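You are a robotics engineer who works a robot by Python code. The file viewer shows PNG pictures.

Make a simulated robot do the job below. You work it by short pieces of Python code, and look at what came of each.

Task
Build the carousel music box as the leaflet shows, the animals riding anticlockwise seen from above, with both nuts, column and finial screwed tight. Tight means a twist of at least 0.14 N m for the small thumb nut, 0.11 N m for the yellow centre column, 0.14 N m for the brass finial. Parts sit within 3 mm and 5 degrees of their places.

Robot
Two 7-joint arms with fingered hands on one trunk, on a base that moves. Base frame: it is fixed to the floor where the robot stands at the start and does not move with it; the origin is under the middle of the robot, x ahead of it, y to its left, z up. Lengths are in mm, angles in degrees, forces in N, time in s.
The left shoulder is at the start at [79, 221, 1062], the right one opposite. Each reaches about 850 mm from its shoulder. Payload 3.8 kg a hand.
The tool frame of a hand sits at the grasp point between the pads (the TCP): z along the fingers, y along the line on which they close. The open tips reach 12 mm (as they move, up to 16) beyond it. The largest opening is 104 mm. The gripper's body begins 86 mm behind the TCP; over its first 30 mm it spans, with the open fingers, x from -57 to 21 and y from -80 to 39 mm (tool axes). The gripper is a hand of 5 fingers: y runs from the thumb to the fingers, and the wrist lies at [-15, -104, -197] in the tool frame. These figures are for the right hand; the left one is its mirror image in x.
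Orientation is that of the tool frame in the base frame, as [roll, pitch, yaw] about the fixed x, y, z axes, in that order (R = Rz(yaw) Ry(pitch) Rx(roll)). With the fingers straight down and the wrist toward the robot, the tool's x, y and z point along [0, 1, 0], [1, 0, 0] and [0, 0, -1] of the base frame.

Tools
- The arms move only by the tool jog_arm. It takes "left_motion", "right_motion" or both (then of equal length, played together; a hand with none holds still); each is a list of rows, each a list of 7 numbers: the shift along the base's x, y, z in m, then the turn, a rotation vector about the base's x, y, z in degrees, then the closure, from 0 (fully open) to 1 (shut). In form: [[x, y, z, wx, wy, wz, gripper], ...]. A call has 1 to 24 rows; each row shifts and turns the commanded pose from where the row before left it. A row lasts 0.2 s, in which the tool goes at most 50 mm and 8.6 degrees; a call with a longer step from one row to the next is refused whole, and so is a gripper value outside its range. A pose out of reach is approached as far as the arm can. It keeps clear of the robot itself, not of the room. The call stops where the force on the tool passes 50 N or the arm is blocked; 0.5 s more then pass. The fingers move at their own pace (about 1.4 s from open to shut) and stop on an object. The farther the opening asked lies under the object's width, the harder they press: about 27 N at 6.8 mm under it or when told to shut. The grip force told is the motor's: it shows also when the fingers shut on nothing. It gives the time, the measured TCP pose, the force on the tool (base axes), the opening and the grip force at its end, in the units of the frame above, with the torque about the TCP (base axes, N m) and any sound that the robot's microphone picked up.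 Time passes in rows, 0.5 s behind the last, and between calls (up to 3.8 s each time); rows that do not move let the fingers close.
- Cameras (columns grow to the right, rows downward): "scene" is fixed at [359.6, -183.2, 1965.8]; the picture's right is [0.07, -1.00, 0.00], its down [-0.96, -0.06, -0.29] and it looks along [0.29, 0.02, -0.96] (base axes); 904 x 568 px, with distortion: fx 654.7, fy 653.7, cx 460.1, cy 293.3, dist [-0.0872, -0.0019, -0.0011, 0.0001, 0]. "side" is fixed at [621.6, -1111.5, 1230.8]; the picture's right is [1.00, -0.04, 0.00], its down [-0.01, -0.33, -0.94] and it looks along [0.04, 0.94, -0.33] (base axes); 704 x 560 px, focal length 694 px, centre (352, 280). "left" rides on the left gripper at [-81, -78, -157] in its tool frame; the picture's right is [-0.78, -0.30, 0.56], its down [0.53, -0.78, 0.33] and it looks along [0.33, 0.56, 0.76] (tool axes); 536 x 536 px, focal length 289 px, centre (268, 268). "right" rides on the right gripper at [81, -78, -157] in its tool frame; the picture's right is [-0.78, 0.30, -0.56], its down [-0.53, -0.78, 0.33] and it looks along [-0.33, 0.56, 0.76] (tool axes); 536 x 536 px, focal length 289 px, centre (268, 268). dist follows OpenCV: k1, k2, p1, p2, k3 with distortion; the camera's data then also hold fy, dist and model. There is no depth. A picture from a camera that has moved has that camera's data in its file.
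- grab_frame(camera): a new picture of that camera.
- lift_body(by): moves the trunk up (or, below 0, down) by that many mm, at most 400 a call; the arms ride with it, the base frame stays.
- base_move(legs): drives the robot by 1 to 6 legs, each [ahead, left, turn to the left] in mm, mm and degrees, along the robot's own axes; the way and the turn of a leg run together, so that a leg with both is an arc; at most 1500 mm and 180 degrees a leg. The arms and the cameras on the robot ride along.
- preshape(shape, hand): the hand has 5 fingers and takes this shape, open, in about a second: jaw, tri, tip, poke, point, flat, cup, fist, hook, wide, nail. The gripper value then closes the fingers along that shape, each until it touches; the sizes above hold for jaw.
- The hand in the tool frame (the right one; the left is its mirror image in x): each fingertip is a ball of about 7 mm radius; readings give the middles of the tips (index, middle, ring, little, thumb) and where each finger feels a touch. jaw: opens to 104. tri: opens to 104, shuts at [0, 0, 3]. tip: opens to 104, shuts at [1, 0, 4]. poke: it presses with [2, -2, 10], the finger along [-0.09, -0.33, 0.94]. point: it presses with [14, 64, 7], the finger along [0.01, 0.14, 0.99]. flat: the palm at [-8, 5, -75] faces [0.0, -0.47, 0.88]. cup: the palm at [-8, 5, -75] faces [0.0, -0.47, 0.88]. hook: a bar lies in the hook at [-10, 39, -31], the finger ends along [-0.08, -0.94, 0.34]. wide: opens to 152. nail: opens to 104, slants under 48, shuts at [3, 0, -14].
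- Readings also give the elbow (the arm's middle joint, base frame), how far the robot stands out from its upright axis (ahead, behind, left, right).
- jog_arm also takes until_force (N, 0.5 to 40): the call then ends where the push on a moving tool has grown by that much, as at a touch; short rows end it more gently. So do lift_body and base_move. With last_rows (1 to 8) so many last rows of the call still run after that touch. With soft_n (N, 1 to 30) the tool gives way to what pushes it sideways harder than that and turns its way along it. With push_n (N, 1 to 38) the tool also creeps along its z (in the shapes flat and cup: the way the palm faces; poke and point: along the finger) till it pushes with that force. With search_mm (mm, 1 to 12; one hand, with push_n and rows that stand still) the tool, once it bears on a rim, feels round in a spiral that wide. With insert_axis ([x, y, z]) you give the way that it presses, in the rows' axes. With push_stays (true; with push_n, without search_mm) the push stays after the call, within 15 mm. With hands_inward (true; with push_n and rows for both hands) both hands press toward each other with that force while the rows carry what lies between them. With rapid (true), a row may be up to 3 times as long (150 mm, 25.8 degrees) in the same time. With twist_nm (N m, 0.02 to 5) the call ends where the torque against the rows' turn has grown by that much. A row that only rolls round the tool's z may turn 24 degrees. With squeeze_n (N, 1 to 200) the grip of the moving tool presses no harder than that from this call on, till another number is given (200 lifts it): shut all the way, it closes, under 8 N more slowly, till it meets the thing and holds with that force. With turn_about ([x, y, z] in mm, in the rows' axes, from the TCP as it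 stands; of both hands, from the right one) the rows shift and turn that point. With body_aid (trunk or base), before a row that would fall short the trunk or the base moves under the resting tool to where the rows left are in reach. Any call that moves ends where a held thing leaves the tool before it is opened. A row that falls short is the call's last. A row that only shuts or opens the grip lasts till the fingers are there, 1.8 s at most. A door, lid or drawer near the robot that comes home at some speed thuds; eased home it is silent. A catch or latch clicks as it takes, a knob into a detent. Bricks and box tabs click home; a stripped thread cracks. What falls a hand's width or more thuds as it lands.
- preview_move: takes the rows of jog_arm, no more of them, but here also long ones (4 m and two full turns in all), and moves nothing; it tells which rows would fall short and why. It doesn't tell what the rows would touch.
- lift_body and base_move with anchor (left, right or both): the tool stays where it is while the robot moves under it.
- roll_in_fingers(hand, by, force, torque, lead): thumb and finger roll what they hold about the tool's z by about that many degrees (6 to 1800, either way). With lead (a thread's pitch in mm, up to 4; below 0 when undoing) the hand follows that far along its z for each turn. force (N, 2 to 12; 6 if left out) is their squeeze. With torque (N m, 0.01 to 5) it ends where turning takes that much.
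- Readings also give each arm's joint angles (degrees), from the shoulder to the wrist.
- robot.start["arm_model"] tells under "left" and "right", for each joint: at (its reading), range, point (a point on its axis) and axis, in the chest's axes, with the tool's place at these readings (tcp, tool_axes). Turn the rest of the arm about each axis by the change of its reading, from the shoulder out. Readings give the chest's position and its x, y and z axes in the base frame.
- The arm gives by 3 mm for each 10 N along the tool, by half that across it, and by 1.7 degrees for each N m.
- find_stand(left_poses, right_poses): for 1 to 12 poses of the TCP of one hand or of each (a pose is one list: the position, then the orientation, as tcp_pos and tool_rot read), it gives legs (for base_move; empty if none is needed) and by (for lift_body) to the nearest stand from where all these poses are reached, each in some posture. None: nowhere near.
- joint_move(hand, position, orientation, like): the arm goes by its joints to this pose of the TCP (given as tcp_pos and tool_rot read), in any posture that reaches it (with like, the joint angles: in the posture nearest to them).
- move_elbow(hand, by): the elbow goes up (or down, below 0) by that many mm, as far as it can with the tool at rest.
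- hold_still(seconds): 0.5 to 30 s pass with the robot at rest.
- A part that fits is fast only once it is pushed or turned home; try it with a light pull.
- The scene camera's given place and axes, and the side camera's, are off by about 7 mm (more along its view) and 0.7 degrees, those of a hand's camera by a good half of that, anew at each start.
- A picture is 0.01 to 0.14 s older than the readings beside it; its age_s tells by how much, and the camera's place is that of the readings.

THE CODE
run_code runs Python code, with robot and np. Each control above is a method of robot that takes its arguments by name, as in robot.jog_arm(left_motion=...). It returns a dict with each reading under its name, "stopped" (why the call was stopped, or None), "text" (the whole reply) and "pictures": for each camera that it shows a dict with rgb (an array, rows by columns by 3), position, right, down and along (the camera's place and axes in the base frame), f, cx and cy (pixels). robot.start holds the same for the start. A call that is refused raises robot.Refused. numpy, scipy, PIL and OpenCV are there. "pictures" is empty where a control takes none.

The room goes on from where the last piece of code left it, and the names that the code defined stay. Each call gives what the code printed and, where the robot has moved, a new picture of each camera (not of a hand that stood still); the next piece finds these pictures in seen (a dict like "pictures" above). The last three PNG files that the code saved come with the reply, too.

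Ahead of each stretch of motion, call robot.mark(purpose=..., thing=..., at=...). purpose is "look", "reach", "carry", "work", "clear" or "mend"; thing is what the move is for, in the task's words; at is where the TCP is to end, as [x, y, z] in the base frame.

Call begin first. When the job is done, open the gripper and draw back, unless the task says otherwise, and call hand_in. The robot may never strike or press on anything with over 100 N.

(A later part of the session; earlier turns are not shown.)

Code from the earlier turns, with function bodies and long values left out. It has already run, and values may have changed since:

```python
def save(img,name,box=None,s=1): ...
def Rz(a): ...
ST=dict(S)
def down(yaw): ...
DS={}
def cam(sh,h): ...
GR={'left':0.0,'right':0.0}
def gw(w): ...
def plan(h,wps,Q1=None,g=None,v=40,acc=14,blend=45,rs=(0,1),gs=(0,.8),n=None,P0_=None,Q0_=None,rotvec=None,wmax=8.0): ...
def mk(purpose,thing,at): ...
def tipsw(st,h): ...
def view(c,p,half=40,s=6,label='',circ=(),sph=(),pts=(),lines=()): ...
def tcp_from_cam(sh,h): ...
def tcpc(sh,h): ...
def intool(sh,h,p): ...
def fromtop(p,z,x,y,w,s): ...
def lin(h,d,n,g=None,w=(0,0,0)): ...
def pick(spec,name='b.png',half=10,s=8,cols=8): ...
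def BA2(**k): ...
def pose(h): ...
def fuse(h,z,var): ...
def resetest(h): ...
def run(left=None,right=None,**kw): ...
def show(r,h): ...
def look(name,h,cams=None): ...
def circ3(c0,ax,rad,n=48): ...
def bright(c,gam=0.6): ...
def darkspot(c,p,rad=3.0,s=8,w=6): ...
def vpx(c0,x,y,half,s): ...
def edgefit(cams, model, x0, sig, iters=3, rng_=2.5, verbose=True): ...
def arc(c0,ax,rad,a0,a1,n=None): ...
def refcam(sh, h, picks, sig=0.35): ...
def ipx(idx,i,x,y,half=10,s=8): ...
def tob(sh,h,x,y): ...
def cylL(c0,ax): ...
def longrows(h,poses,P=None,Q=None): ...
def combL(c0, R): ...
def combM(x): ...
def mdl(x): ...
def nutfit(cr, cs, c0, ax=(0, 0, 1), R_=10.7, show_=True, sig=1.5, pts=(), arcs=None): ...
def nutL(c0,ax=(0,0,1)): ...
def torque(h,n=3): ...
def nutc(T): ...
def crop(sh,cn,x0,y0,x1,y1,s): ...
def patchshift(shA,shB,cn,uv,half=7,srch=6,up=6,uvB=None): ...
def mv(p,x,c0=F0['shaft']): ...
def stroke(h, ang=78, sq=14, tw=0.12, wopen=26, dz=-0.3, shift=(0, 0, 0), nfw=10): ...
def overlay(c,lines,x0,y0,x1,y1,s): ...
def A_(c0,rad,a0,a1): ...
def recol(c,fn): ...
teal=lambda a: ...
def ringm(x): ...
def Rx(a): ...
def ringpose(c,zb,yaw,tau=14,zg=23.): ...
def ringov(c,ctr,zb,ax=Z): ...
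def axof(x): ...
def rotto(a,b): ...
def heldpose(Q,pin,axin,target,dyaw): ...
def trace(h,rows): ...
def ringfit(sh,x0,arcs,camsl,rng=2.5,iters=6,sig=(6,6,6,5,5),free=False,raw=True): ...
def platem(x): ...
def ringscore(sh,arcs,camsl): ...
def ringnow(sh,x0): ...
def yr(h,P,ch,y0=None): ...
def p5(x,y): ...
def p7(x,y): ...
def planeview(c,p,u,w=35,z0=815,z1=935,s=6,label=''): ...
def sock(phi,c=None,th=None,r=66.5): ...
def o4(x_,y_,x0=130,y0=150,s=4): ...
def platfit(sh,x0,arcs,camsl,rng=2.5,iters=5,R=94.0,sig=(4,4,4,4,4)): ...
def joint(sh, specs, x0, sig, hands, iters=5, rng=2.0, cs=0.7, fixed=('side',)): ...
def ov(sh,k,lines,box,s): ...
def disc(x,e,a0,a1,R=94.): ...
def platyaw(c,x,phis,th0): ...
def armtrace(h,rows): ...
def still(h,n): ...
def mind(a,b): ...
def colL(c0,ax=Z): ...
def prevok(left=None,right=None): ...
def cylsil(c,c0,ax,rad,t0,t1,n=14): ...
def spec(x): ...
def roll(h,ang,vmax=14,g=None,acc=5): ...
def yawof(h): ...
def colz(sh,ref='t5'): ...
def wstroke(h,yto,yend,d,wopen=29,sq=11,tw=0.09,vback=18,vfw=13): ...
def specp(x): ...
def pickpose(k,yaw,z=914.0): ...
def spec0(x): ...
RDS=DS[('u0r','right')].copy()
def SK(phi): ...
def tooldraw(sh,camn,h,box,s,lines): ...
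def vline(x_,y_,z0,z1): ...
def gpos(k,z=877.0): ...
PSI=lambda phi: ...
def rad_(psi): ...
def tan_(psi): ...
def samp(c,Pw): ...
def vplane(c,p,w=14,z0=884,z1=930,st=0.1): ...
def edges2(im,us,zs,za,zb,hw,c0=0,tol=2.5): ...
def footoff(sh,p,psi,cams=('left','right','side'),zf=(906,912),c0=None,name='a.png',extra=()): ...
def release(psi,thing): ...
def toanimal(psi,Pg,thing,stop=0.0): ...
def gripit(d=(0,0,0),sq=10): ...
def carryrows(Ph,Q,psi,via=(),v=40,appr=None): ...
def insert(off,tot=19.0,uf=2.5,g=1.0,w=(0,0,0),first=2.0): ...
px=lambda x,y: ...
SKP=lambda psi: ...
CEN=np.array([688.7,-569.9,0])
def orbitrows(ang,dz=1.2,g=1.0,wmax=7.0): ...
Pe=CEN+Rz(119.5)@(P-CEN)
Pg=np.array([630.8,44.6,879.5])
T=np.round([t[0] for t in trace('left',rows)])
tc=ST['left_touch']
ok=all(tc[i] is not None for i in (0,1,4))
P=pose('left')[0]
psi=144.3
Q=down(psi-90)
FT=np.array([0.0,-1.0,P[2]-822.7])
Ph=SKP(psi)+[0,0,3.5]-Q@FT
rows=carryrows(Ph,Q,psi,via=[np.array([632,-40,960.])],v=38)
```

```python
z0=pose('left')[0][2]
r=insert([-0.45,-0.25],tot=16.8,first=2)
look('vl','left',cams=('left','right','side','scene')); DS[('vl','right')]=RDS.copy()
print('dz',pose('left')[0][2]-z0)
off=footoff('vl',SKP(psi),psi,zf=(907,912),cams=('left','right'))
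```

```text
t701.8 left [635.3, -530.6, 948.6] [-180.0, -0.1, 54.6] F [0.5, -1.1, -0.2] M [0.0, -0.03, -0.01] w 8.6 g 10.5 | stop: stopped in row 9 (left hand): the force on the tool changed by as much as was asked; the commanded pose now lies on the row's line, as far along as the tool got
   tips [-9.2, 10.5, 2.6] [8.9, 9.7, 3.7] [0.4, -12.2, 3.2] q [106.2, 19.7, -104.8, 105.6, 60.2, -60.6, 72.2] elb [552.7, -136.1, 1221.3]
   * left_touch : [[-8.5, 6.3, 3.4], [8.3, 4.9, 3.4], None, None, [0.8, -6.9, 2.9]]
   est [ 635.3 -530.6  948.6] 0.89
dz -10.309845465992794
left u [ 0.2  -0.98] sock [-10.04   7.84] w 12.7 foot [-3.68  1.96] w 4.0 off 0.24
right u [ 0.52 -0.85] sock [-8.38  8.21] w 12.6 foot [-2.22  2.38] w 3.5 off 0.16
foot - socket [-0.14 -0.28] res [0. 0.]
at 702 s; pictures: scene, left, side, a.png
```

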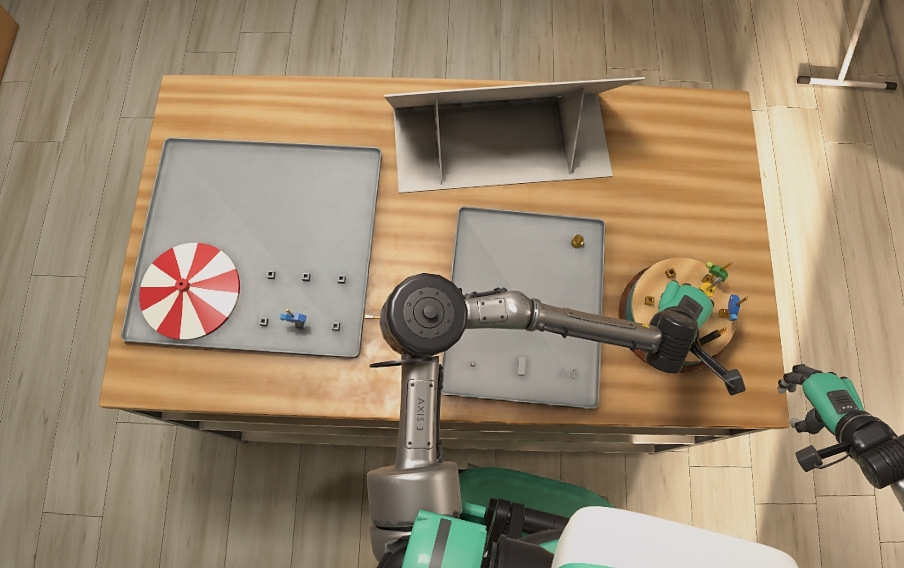

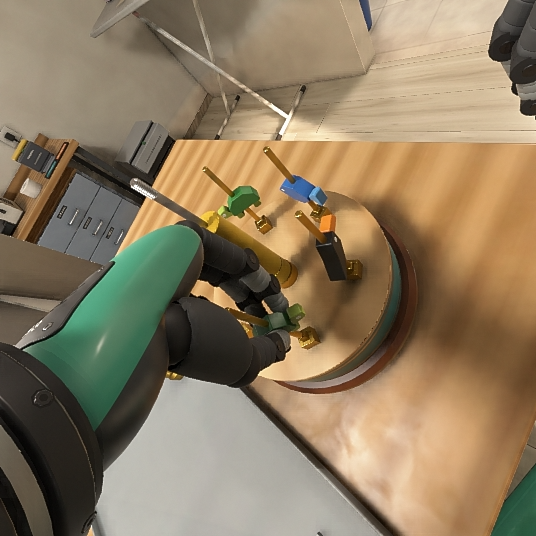

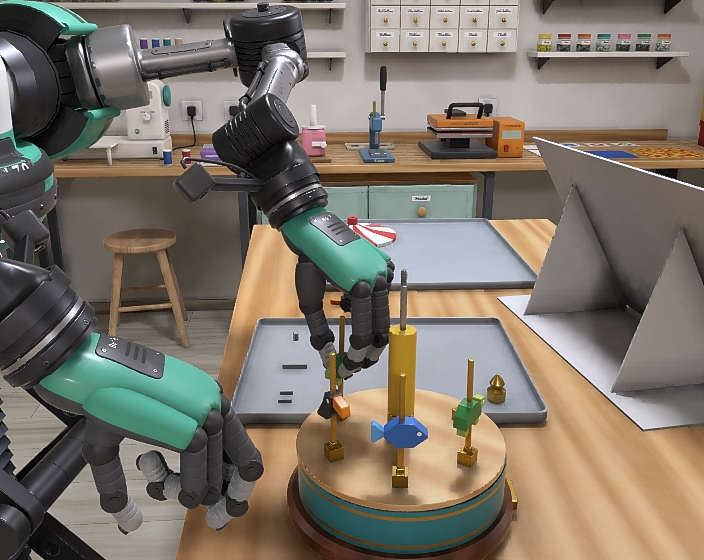

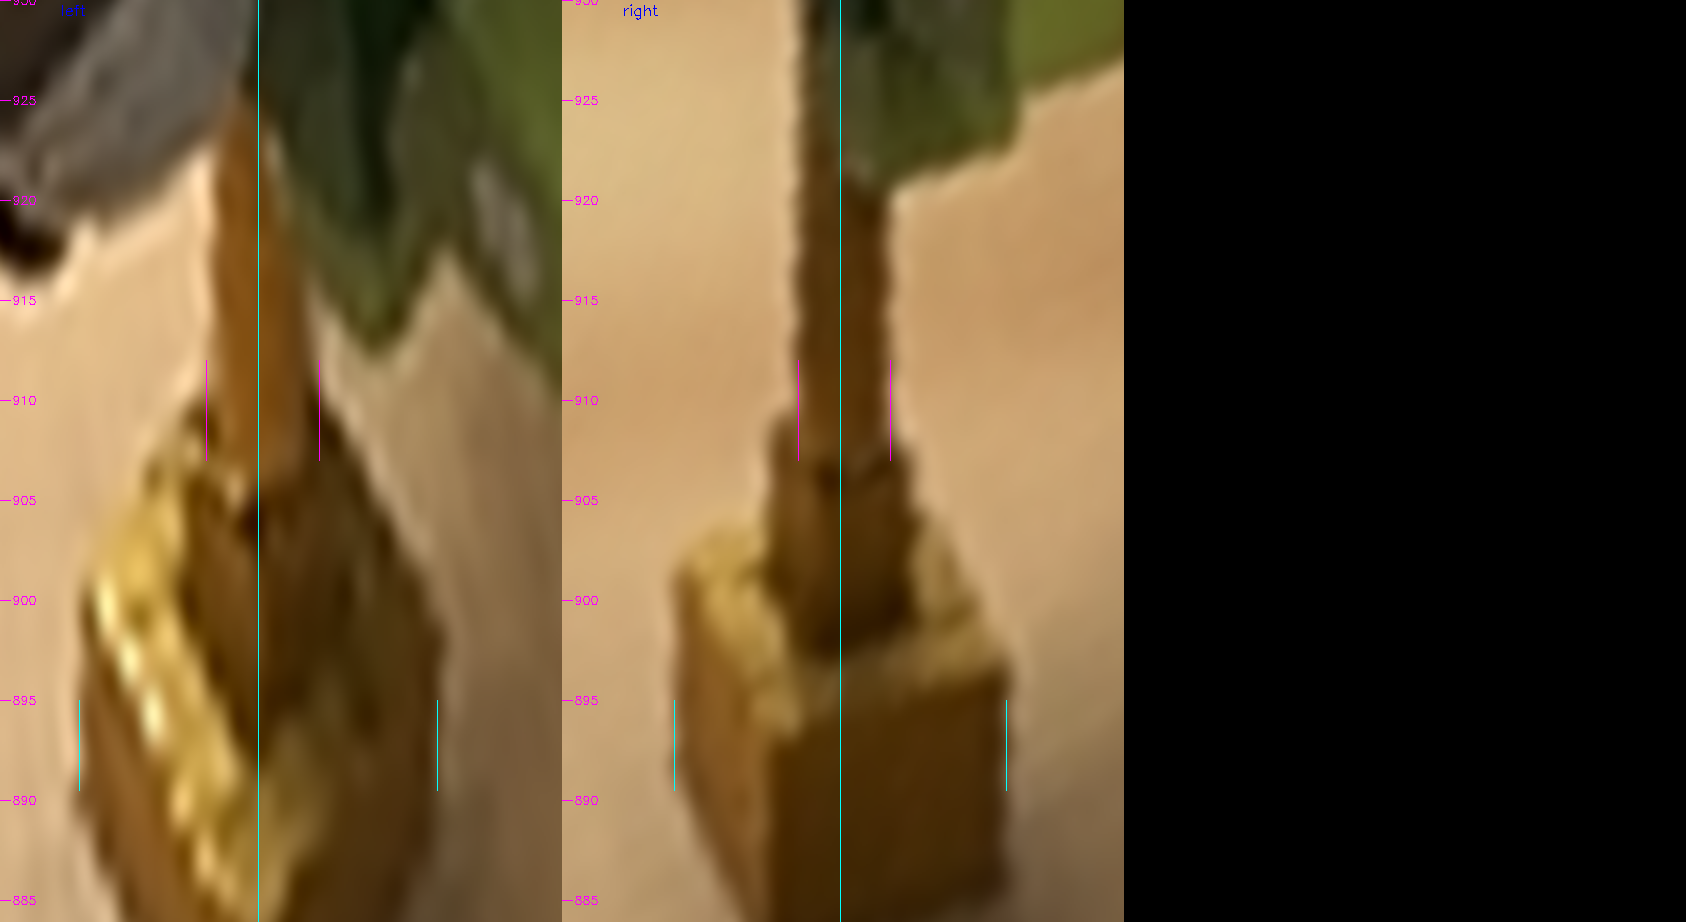

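```python
z0=pose('left')[0][2]
r=run(left=[[0,0,-0.0016,0,0,0,1.0]]*5,until_force=3.5)
look('vm','left',cams=('left','right','side','scene')); DS[('vm','right')]=RDS.copy()
print('dz',pose('left')[0][2]-z0)
off=footoff('vm',SKP(psi),psi,zf=(907,912),cams=('left','right'))
```

```text
t703.6 left [635.3, -529.8, 942.7] [-180.0, -0.1, 54.6] F [-0.2, -1.3, 0.2] M [-0.01, 0.0, -0.01] w 8.6 g 10.3 | stop: stopped in row 5 (left hand): the force on the tool changed by as much as was asked; the commanded pose now lies on the row's line, as far along as the tool got
   tips [-9.2, 10.5, 2.6] [8.9, 9.7, 3.7] [0.4, -12.2, 3.2] q [105.6, 19.7, -105.0, 105.5, 59.4, -60.4, 72.4] elb [555.5, -135.8, 1219.5]
   * left_touch : [[-8.9, 6.1, 3.6], [10.0, 4.6, 3.7], None, None, [0.4, -5.6, 2.6]]
   est [ 635.3 -529.8  942.7] 0.89
dz -5.171477498516538
left u [ 0.19 -0.98] sock [-10.55   7.31] w 12.6 foot [-4.2   1.57] w 4.1 off 0.31
right u [ 0.52 -0.85] sock [-8.51  7.89] w 12.5 foot [-2.59  1.92] w 3.4 off -0.02
foot - socket [-0.83 -0.48] res [0. 0.]
at 704 s; pictures: scene, left, side, a.png
```

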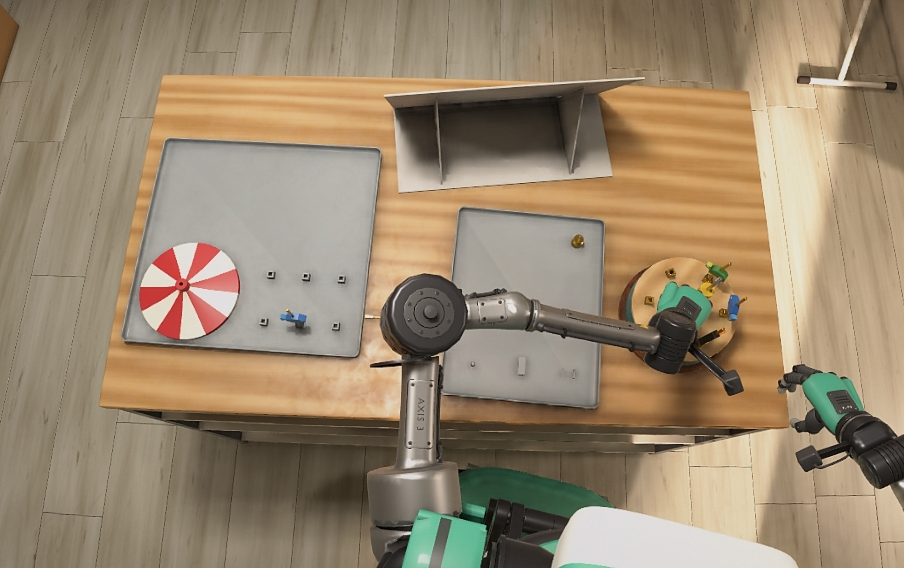

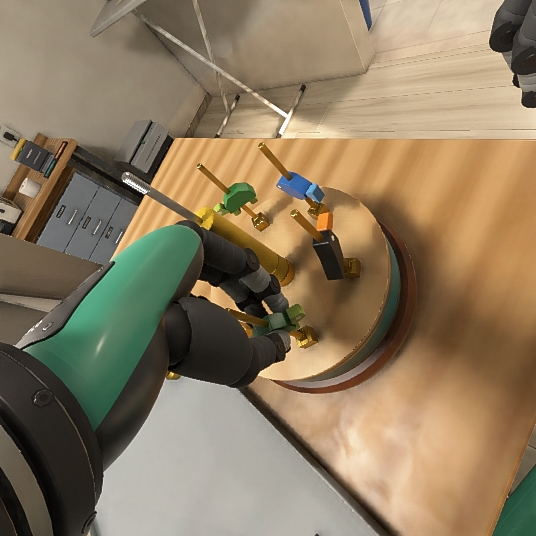

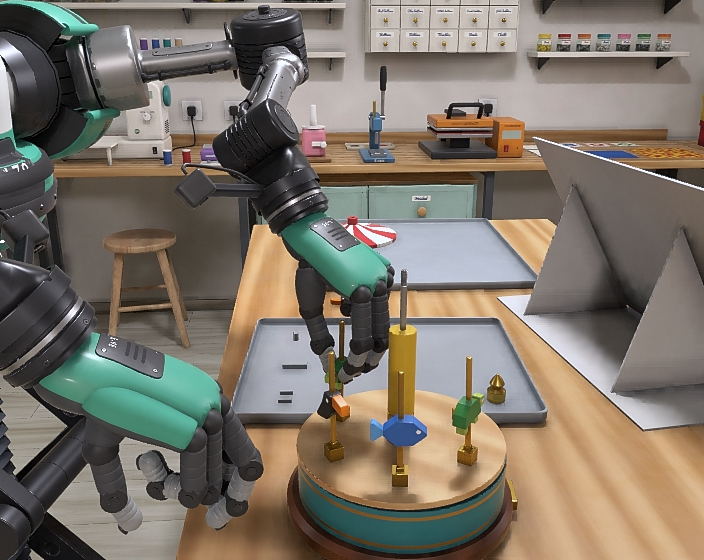

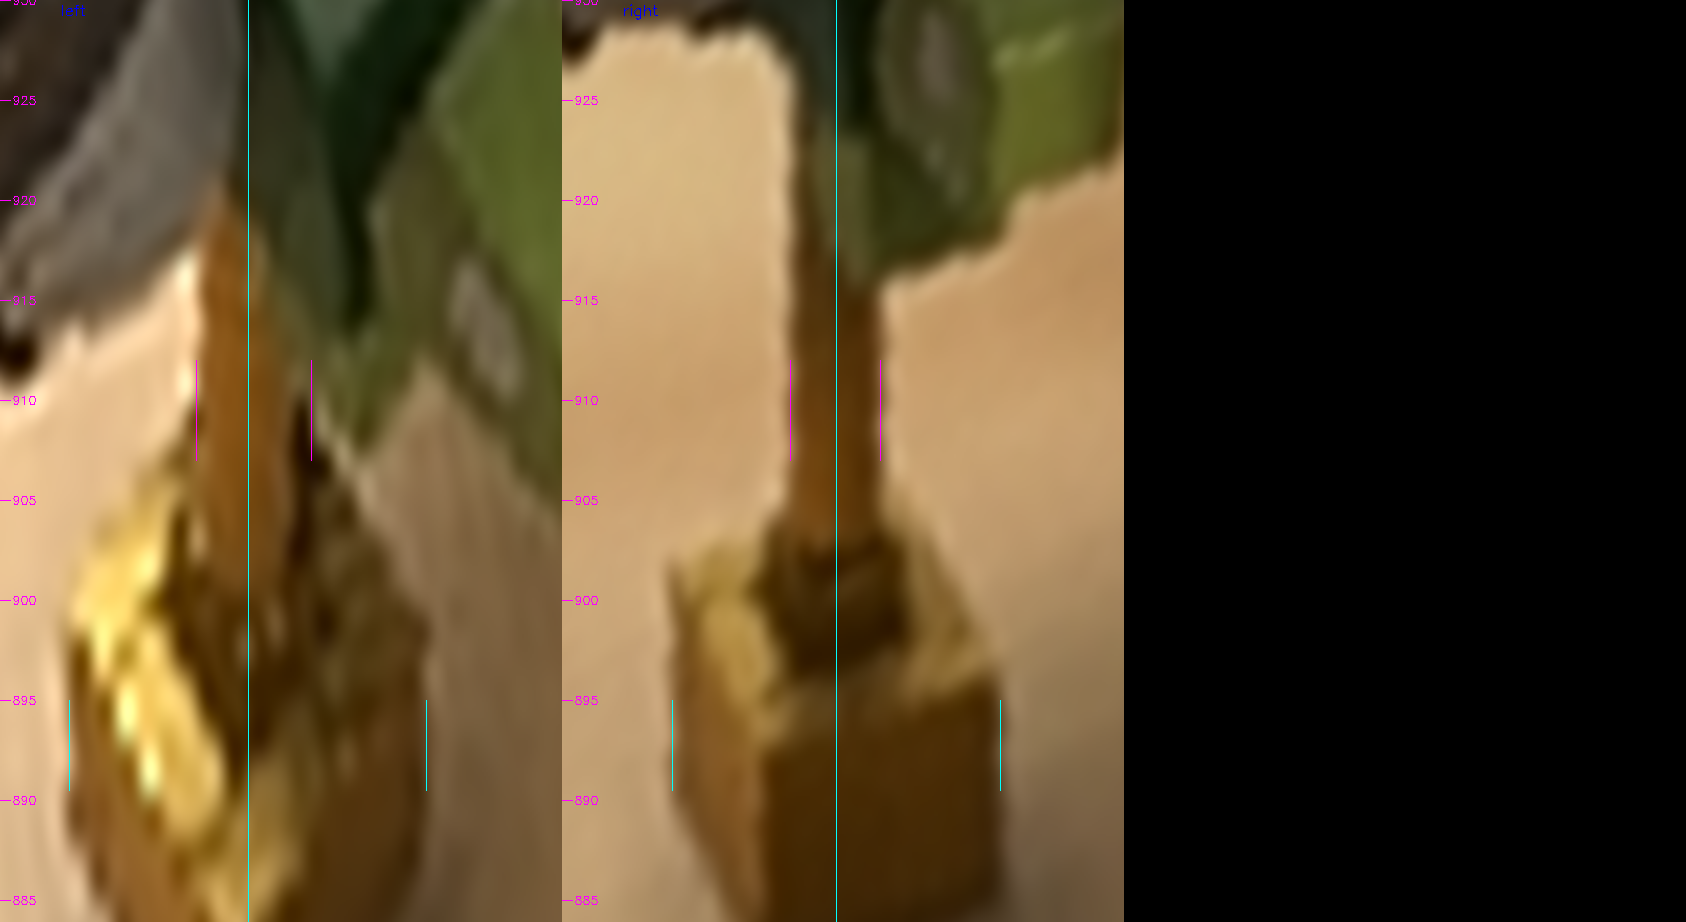

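```python
r=release(144.3,'turtle'); GR['left']=gw(21)
Pg=np.array([630.8,107.2,876.5])
rows=toanimal(144.3,Pg,'fish')
T=np.round([t[0] for t in trace('left',rows)]); print(len(rows),T.tolist())
if len(rows)<=24 and prevok(left=rows):
    mk('reach','fish',Pg)
    r=run(left=rows)
    look('vn','left',cams=('left','right','side','scene')); DS[('vn','right')]=RDS.copy()
    save(crop('vn','left',200,260,380,420,6),'a.png')
    save(crop('vn','side',280,190,520,530,4),'b.png')
    off=footoff('vn',SKP(psi),psi,zf=(907,912),cams=('right','side'),name='c.png')
```

```text
t705.1 left [635.5, -529.8, 942.6] [-180.0, 0.0, 54.6] F [-0.8, 0.3, 0.5] M [0.01, -0.03, 0.03] w 19.3 g 0.1 | stop: None
   tips [-9.6, 16.2, 3.7] [9.0, 15.9, 3.8] [-0.2, -18.4, 2.8] q [105.6, 19.6, -105.0, 105.5, 59.4, -60.4, 72.4] elb [555.8, -133.8, 1216.0]
   * left_mean force : [-0.17, -0.02, 0.23]
   est [ 635.55 -530.54  943.08] 0.63
21 [[636.0, -531.0, 953.0], [636.0, -530.0, 972.0], [636.0, -523.0, 1000.0], [637.0, -489.0, 1015.0], [636.0, -444.0, 1015.0], [636.0, -400.0, 1013.0], [635.0, -356.0, 1012.0], [635.0, -311.0, 1010.0], [634.0, -267.0, 1008.0], [634.0, -222.0, 1007.0], [633.0, -178.0, 1005.0], [633.0, -133.0, 1004.0], [632.0, -89.0, 1002.0], [632.0, -44.0, 1000.0], [632.0, -1.0, 993.0], [631.0, 42.0, 981.0], [631.0, 84.0, 965.0], [631.0, 104.0, 934.0], [631.0, 107.0, 906.0], [631.0, 107.0, 886.0], [631.0, 107.0, 876.0]]
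t709.7 left [629.3, 107.5, 876.5] [-179.6, 0.2, 89.7] F [-0.6, -0.5, -0.3] M [0.03, 0.03, 0.02] w 24.1 g 0.0 | stop: None
   tips [-8.3, 19.1, 4.2] [9.4, 20.4, 4.2] [0.0, -21.0, 3.1] q [116.6, 119.8, -119.4, 111.5, 72.7, -46.6, 6.5] elb [201.4, 124.1, 1122.2]
   est [629.47 107.47 876.5 ] 0.84
right u [ 0.52 -0.86] sock [-8.4   7.99] w 12.5 foot [-2.55  2.03] w 3.5 off -0.05
side u [ 1.   -0.02] sock [-9.89  9.36] w 13.8 foot [-6.05  2.61] w 6.2 off -1.45
foot - socket [-1.46 -0.83] res [-0. -0.]
at 710 s; pictures: scene, left, side, a.png, b.png, c.png
```

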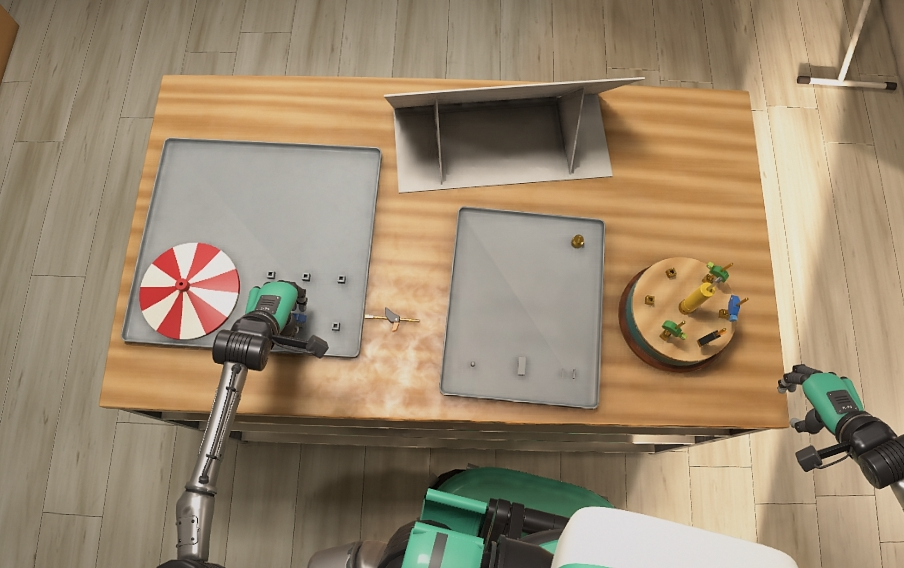

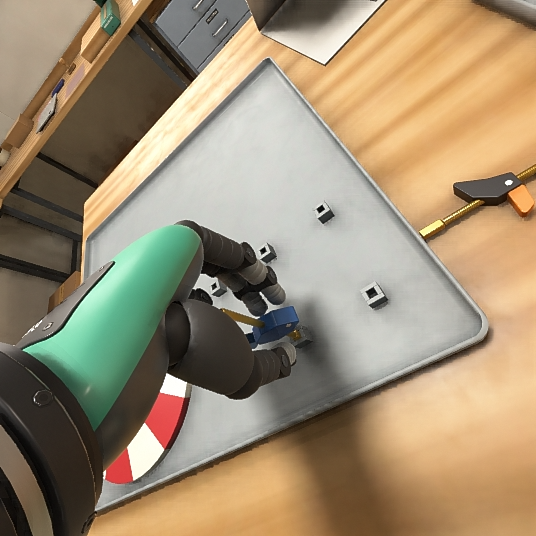

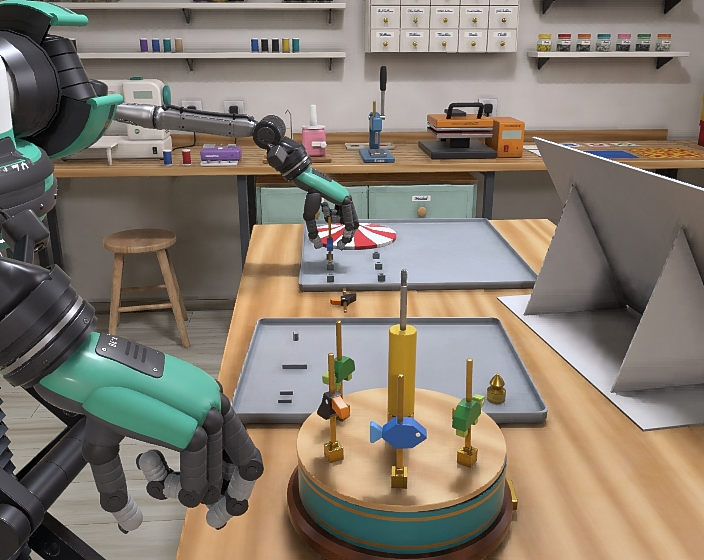

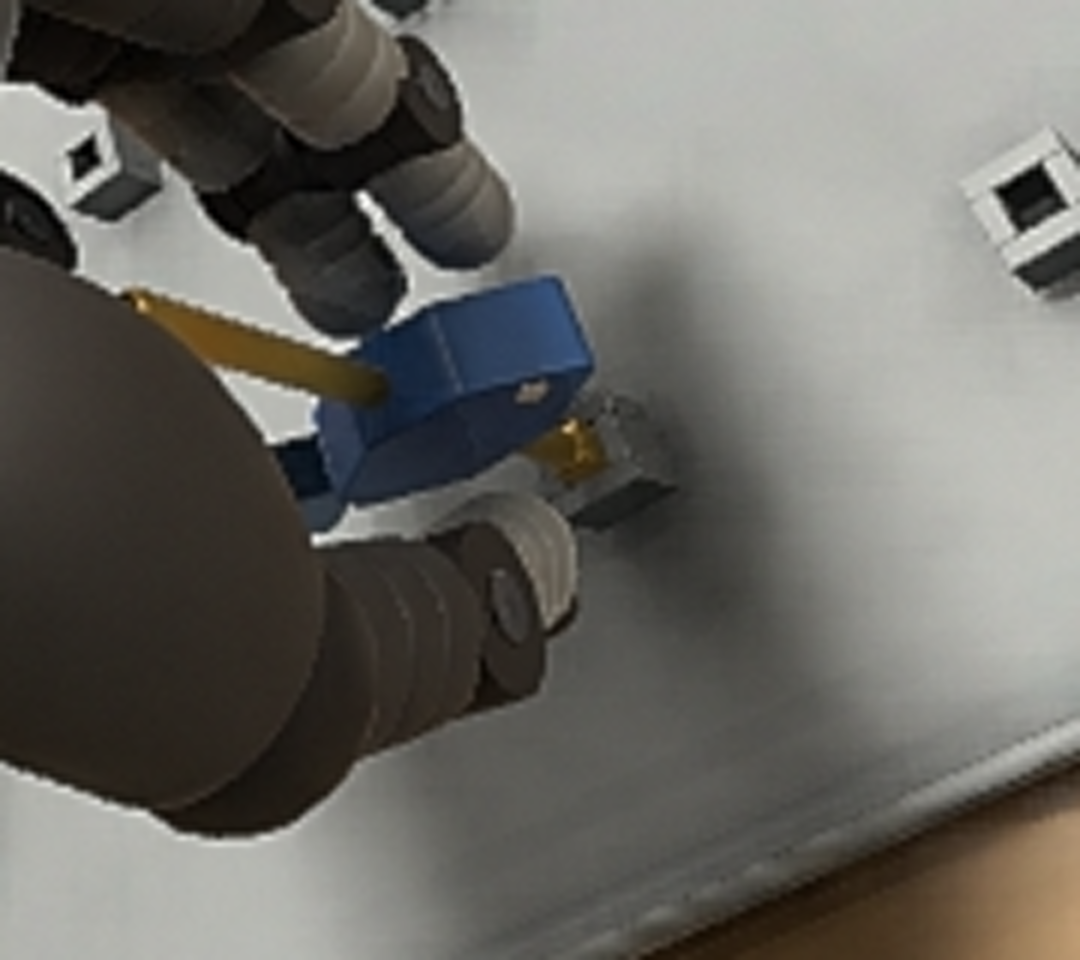

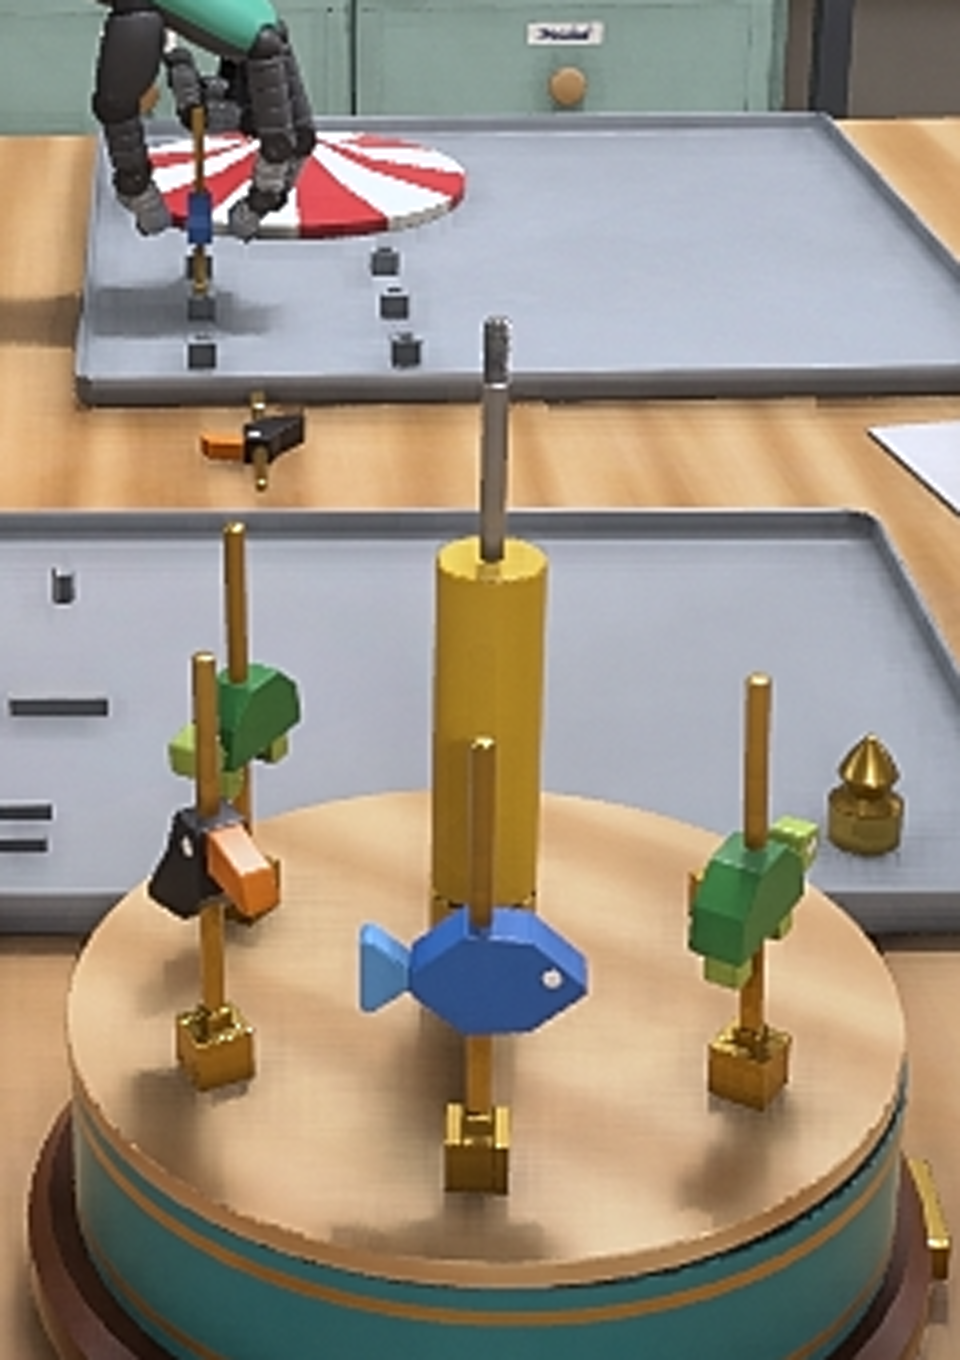

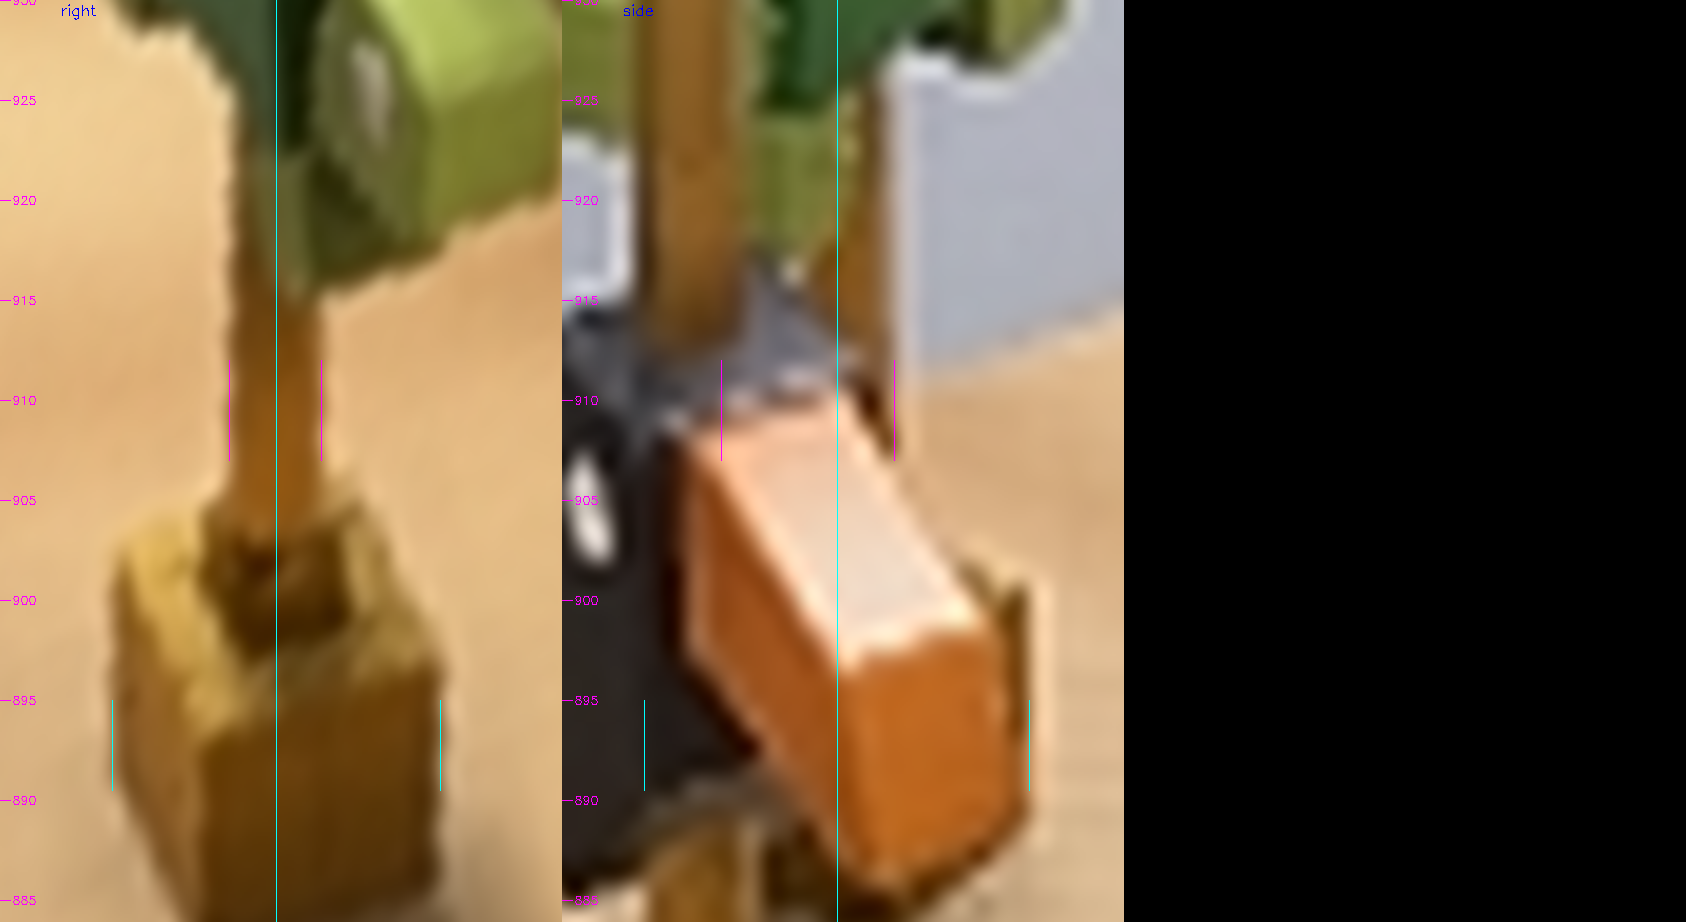

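```python
r=gripit((1.0,0,0))
tc=ST['left_touch']; ok=all(tc[i] is not None for i in (0,1,4)); print(ok)
P=pose('left')[0]
psi=84.0; Q=down(psi-90); FT=np.array([3.0,-0.5,P[2]-822.7]); Ph=SKP(psi)+[0.8,0,4.0]-Q@FT
rows=carryrows(Ph,Q,psi,via=[np.array([640,30,960.])],v=41); print(len(rows),Ph)
if ok and len(rows)<=24 and prevok(left=rows):
    mk('carry','fish',Ph-[0,0,16])
    r=run(left=rows)
    look('vo','left',cams=('left','right','side','scene')); DS[('vo','right')]=RDS.copy()
    off=footoff('vo',SKP(psi),psi)
```

```text
t711.7 left [631.6, 107.9, 876.6] [-179.7, 0.2, 89.8] F [0.4, -0.4, -0.3] M [-0.03, 0.01, 0.0] w 7.1 g 10.3 | stop: None
   tips [-8.6, 9.5, 4.6] [8.7, 9.8, 4.3] [-0.3, -11.7, 2.8] q [116.6, 119.5, -119.5, 111.3, 72.7, -46.4, 6.7] elb [199.8, 122.5, 1121.5]
   * left_touch : [[-9.6, 4.2, 3.9], [8.6, 5.8, 4.4], None, None, [0.0, -6.8, 3.2]]
   est [631.12 107.87 876.59] 0.52
True
25 [ 692.87 -504.1   956.29]
at 712 s; pictures: scene, left, side
```

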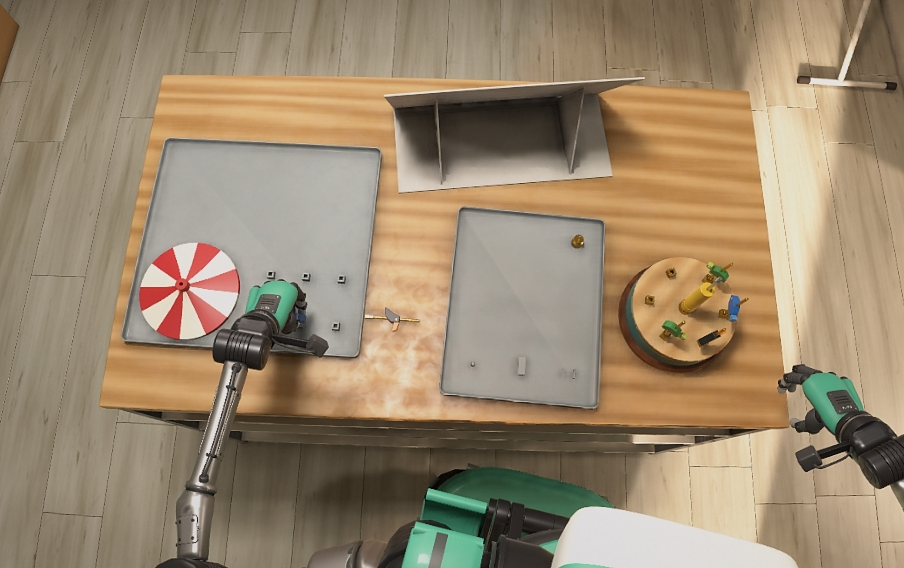

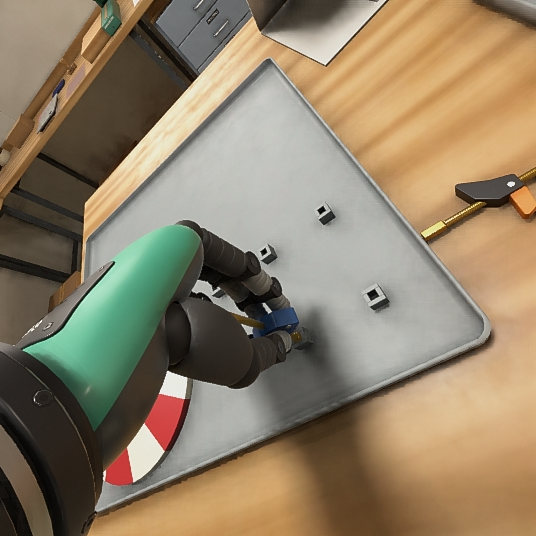

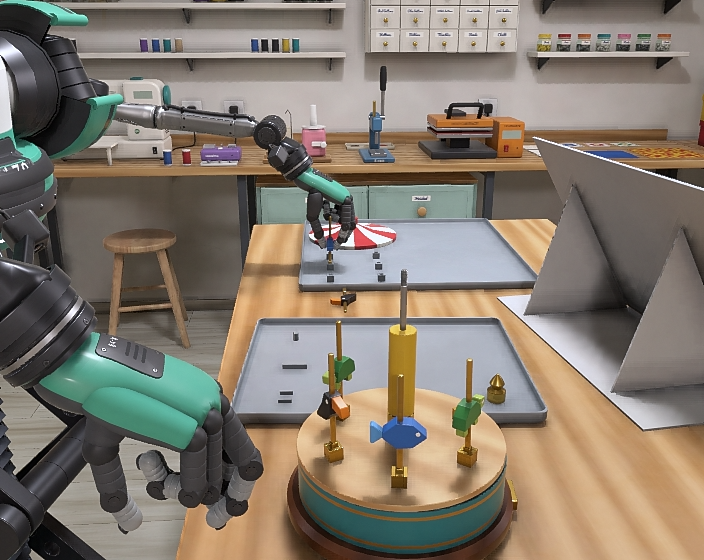

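```python
FT=np.array([2.3,-1.0,P[2]-822.7]); Ph=SKP(psi)+[0.8,0,4.0]-Q@FT
for v in (42,44,46):
    rows=carryrows(Ph,Q,psi,via=[np.array([640,30,960.])],v=v)
    if len(rows)<=24: break
print(v,len(rows),Ph)
assert len(rows)<=24 and prevok(left=rows)
mk('carry','fish',Ph-[0,0,16])
r=run(left=rows)
look('vo','left',cams=('left','right','side','scene')); DS[('vo','right')]=RDS.copy()
off=footoff('vo',SKP(psi),psi,cams=('left','right'))
save(crop('vo','left',260,290,360,380,10),'b.png')
```

```text
46 26 [ 693.52 -504.67  956.29]
Traceback (most recent call last):
  File "code215", line 7, in <module>
    assert len(rows)<=24 and prevok(left=rows)
           ^^^^^^^^^^^^^^^^^^^^^^^^^^^^^^^^^^^
AssertionError
at 712 s; pictures: none, as the robot has not moved
```

```python
up=[[0,0,d/1000,0,0,0,1.0] for d in (2.5,5,8.5)]
P=pose('left')[0]; P1=P+[0,0,16]
wps=[P1+[0,0,35],np.array([640,30,960.]),Ph+[0,70,24]+rad_(psi)*8,Ph+[0,8,13]+rad_(psi)*3,Ph]
for rs in ((0.1,0.85),(0.07,0.88),(0.04,0.9)):
    rows=up+plan('left',wps,Q,v=40,acc=9,rs=rs,P0_=P1)
    if len(rows)<=24: break
print(rs,len(rows),Ph)
assert len(rows)<=24 and prevok(left=rows)
mk('carry','fish',Ph-[0,0,16])
r=run(left=rows)
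look('vo','left',cams=('left','right','side','scene')); DS[('vo','right')]=RDS.copy()
off=footoff('vo',SKP(psi),psi,cams=('left','right'))
save(crop('vo','left',260,290,360,380,10),'b.png')
```

```text
(0.1, 0.85) 23 [ 693.52 -504.67  956.29]
t716.8 left [695.0, -506.1, 957.0] [179.7, 0.0, -5.8] F [0.1, 0.2, -1.1] M [0.0, -0.01, -0.03] w 8.2 g 9.5 | stop: None
   tips [-8.6, 9.5, 4.6] [9.3, 10.9, 3.3] [-1.1, -11.9, 3.0] q [102.1, 22.7, -102.0, 78.3, 121.1, -51.0, -41.4] elb [554.6, -123.8, 1198.6]
   * left_touch : [[-9.3, 5.0, 3.7], [8.2, 4.4, 3.0], None, None, [-1.3, -6.4, 3.7]]
   est [ 694.88 -505.98  956.94] 0.86
left u [-0.75 -0.66] sock [-11.41  11.75] w 16.4 foot [-2.99  5.23] w 5.8 off 0.95
right u [ 0.5  -0.87] sock [-10.37   9.46] w 14.2 foot [-5.2   4.35] w 6.8 off 0.04
foot - socket [-0.82 -0.51] res [0. 0.]
at 717 s; pictures: scene, left, side, a.png, b.png
```

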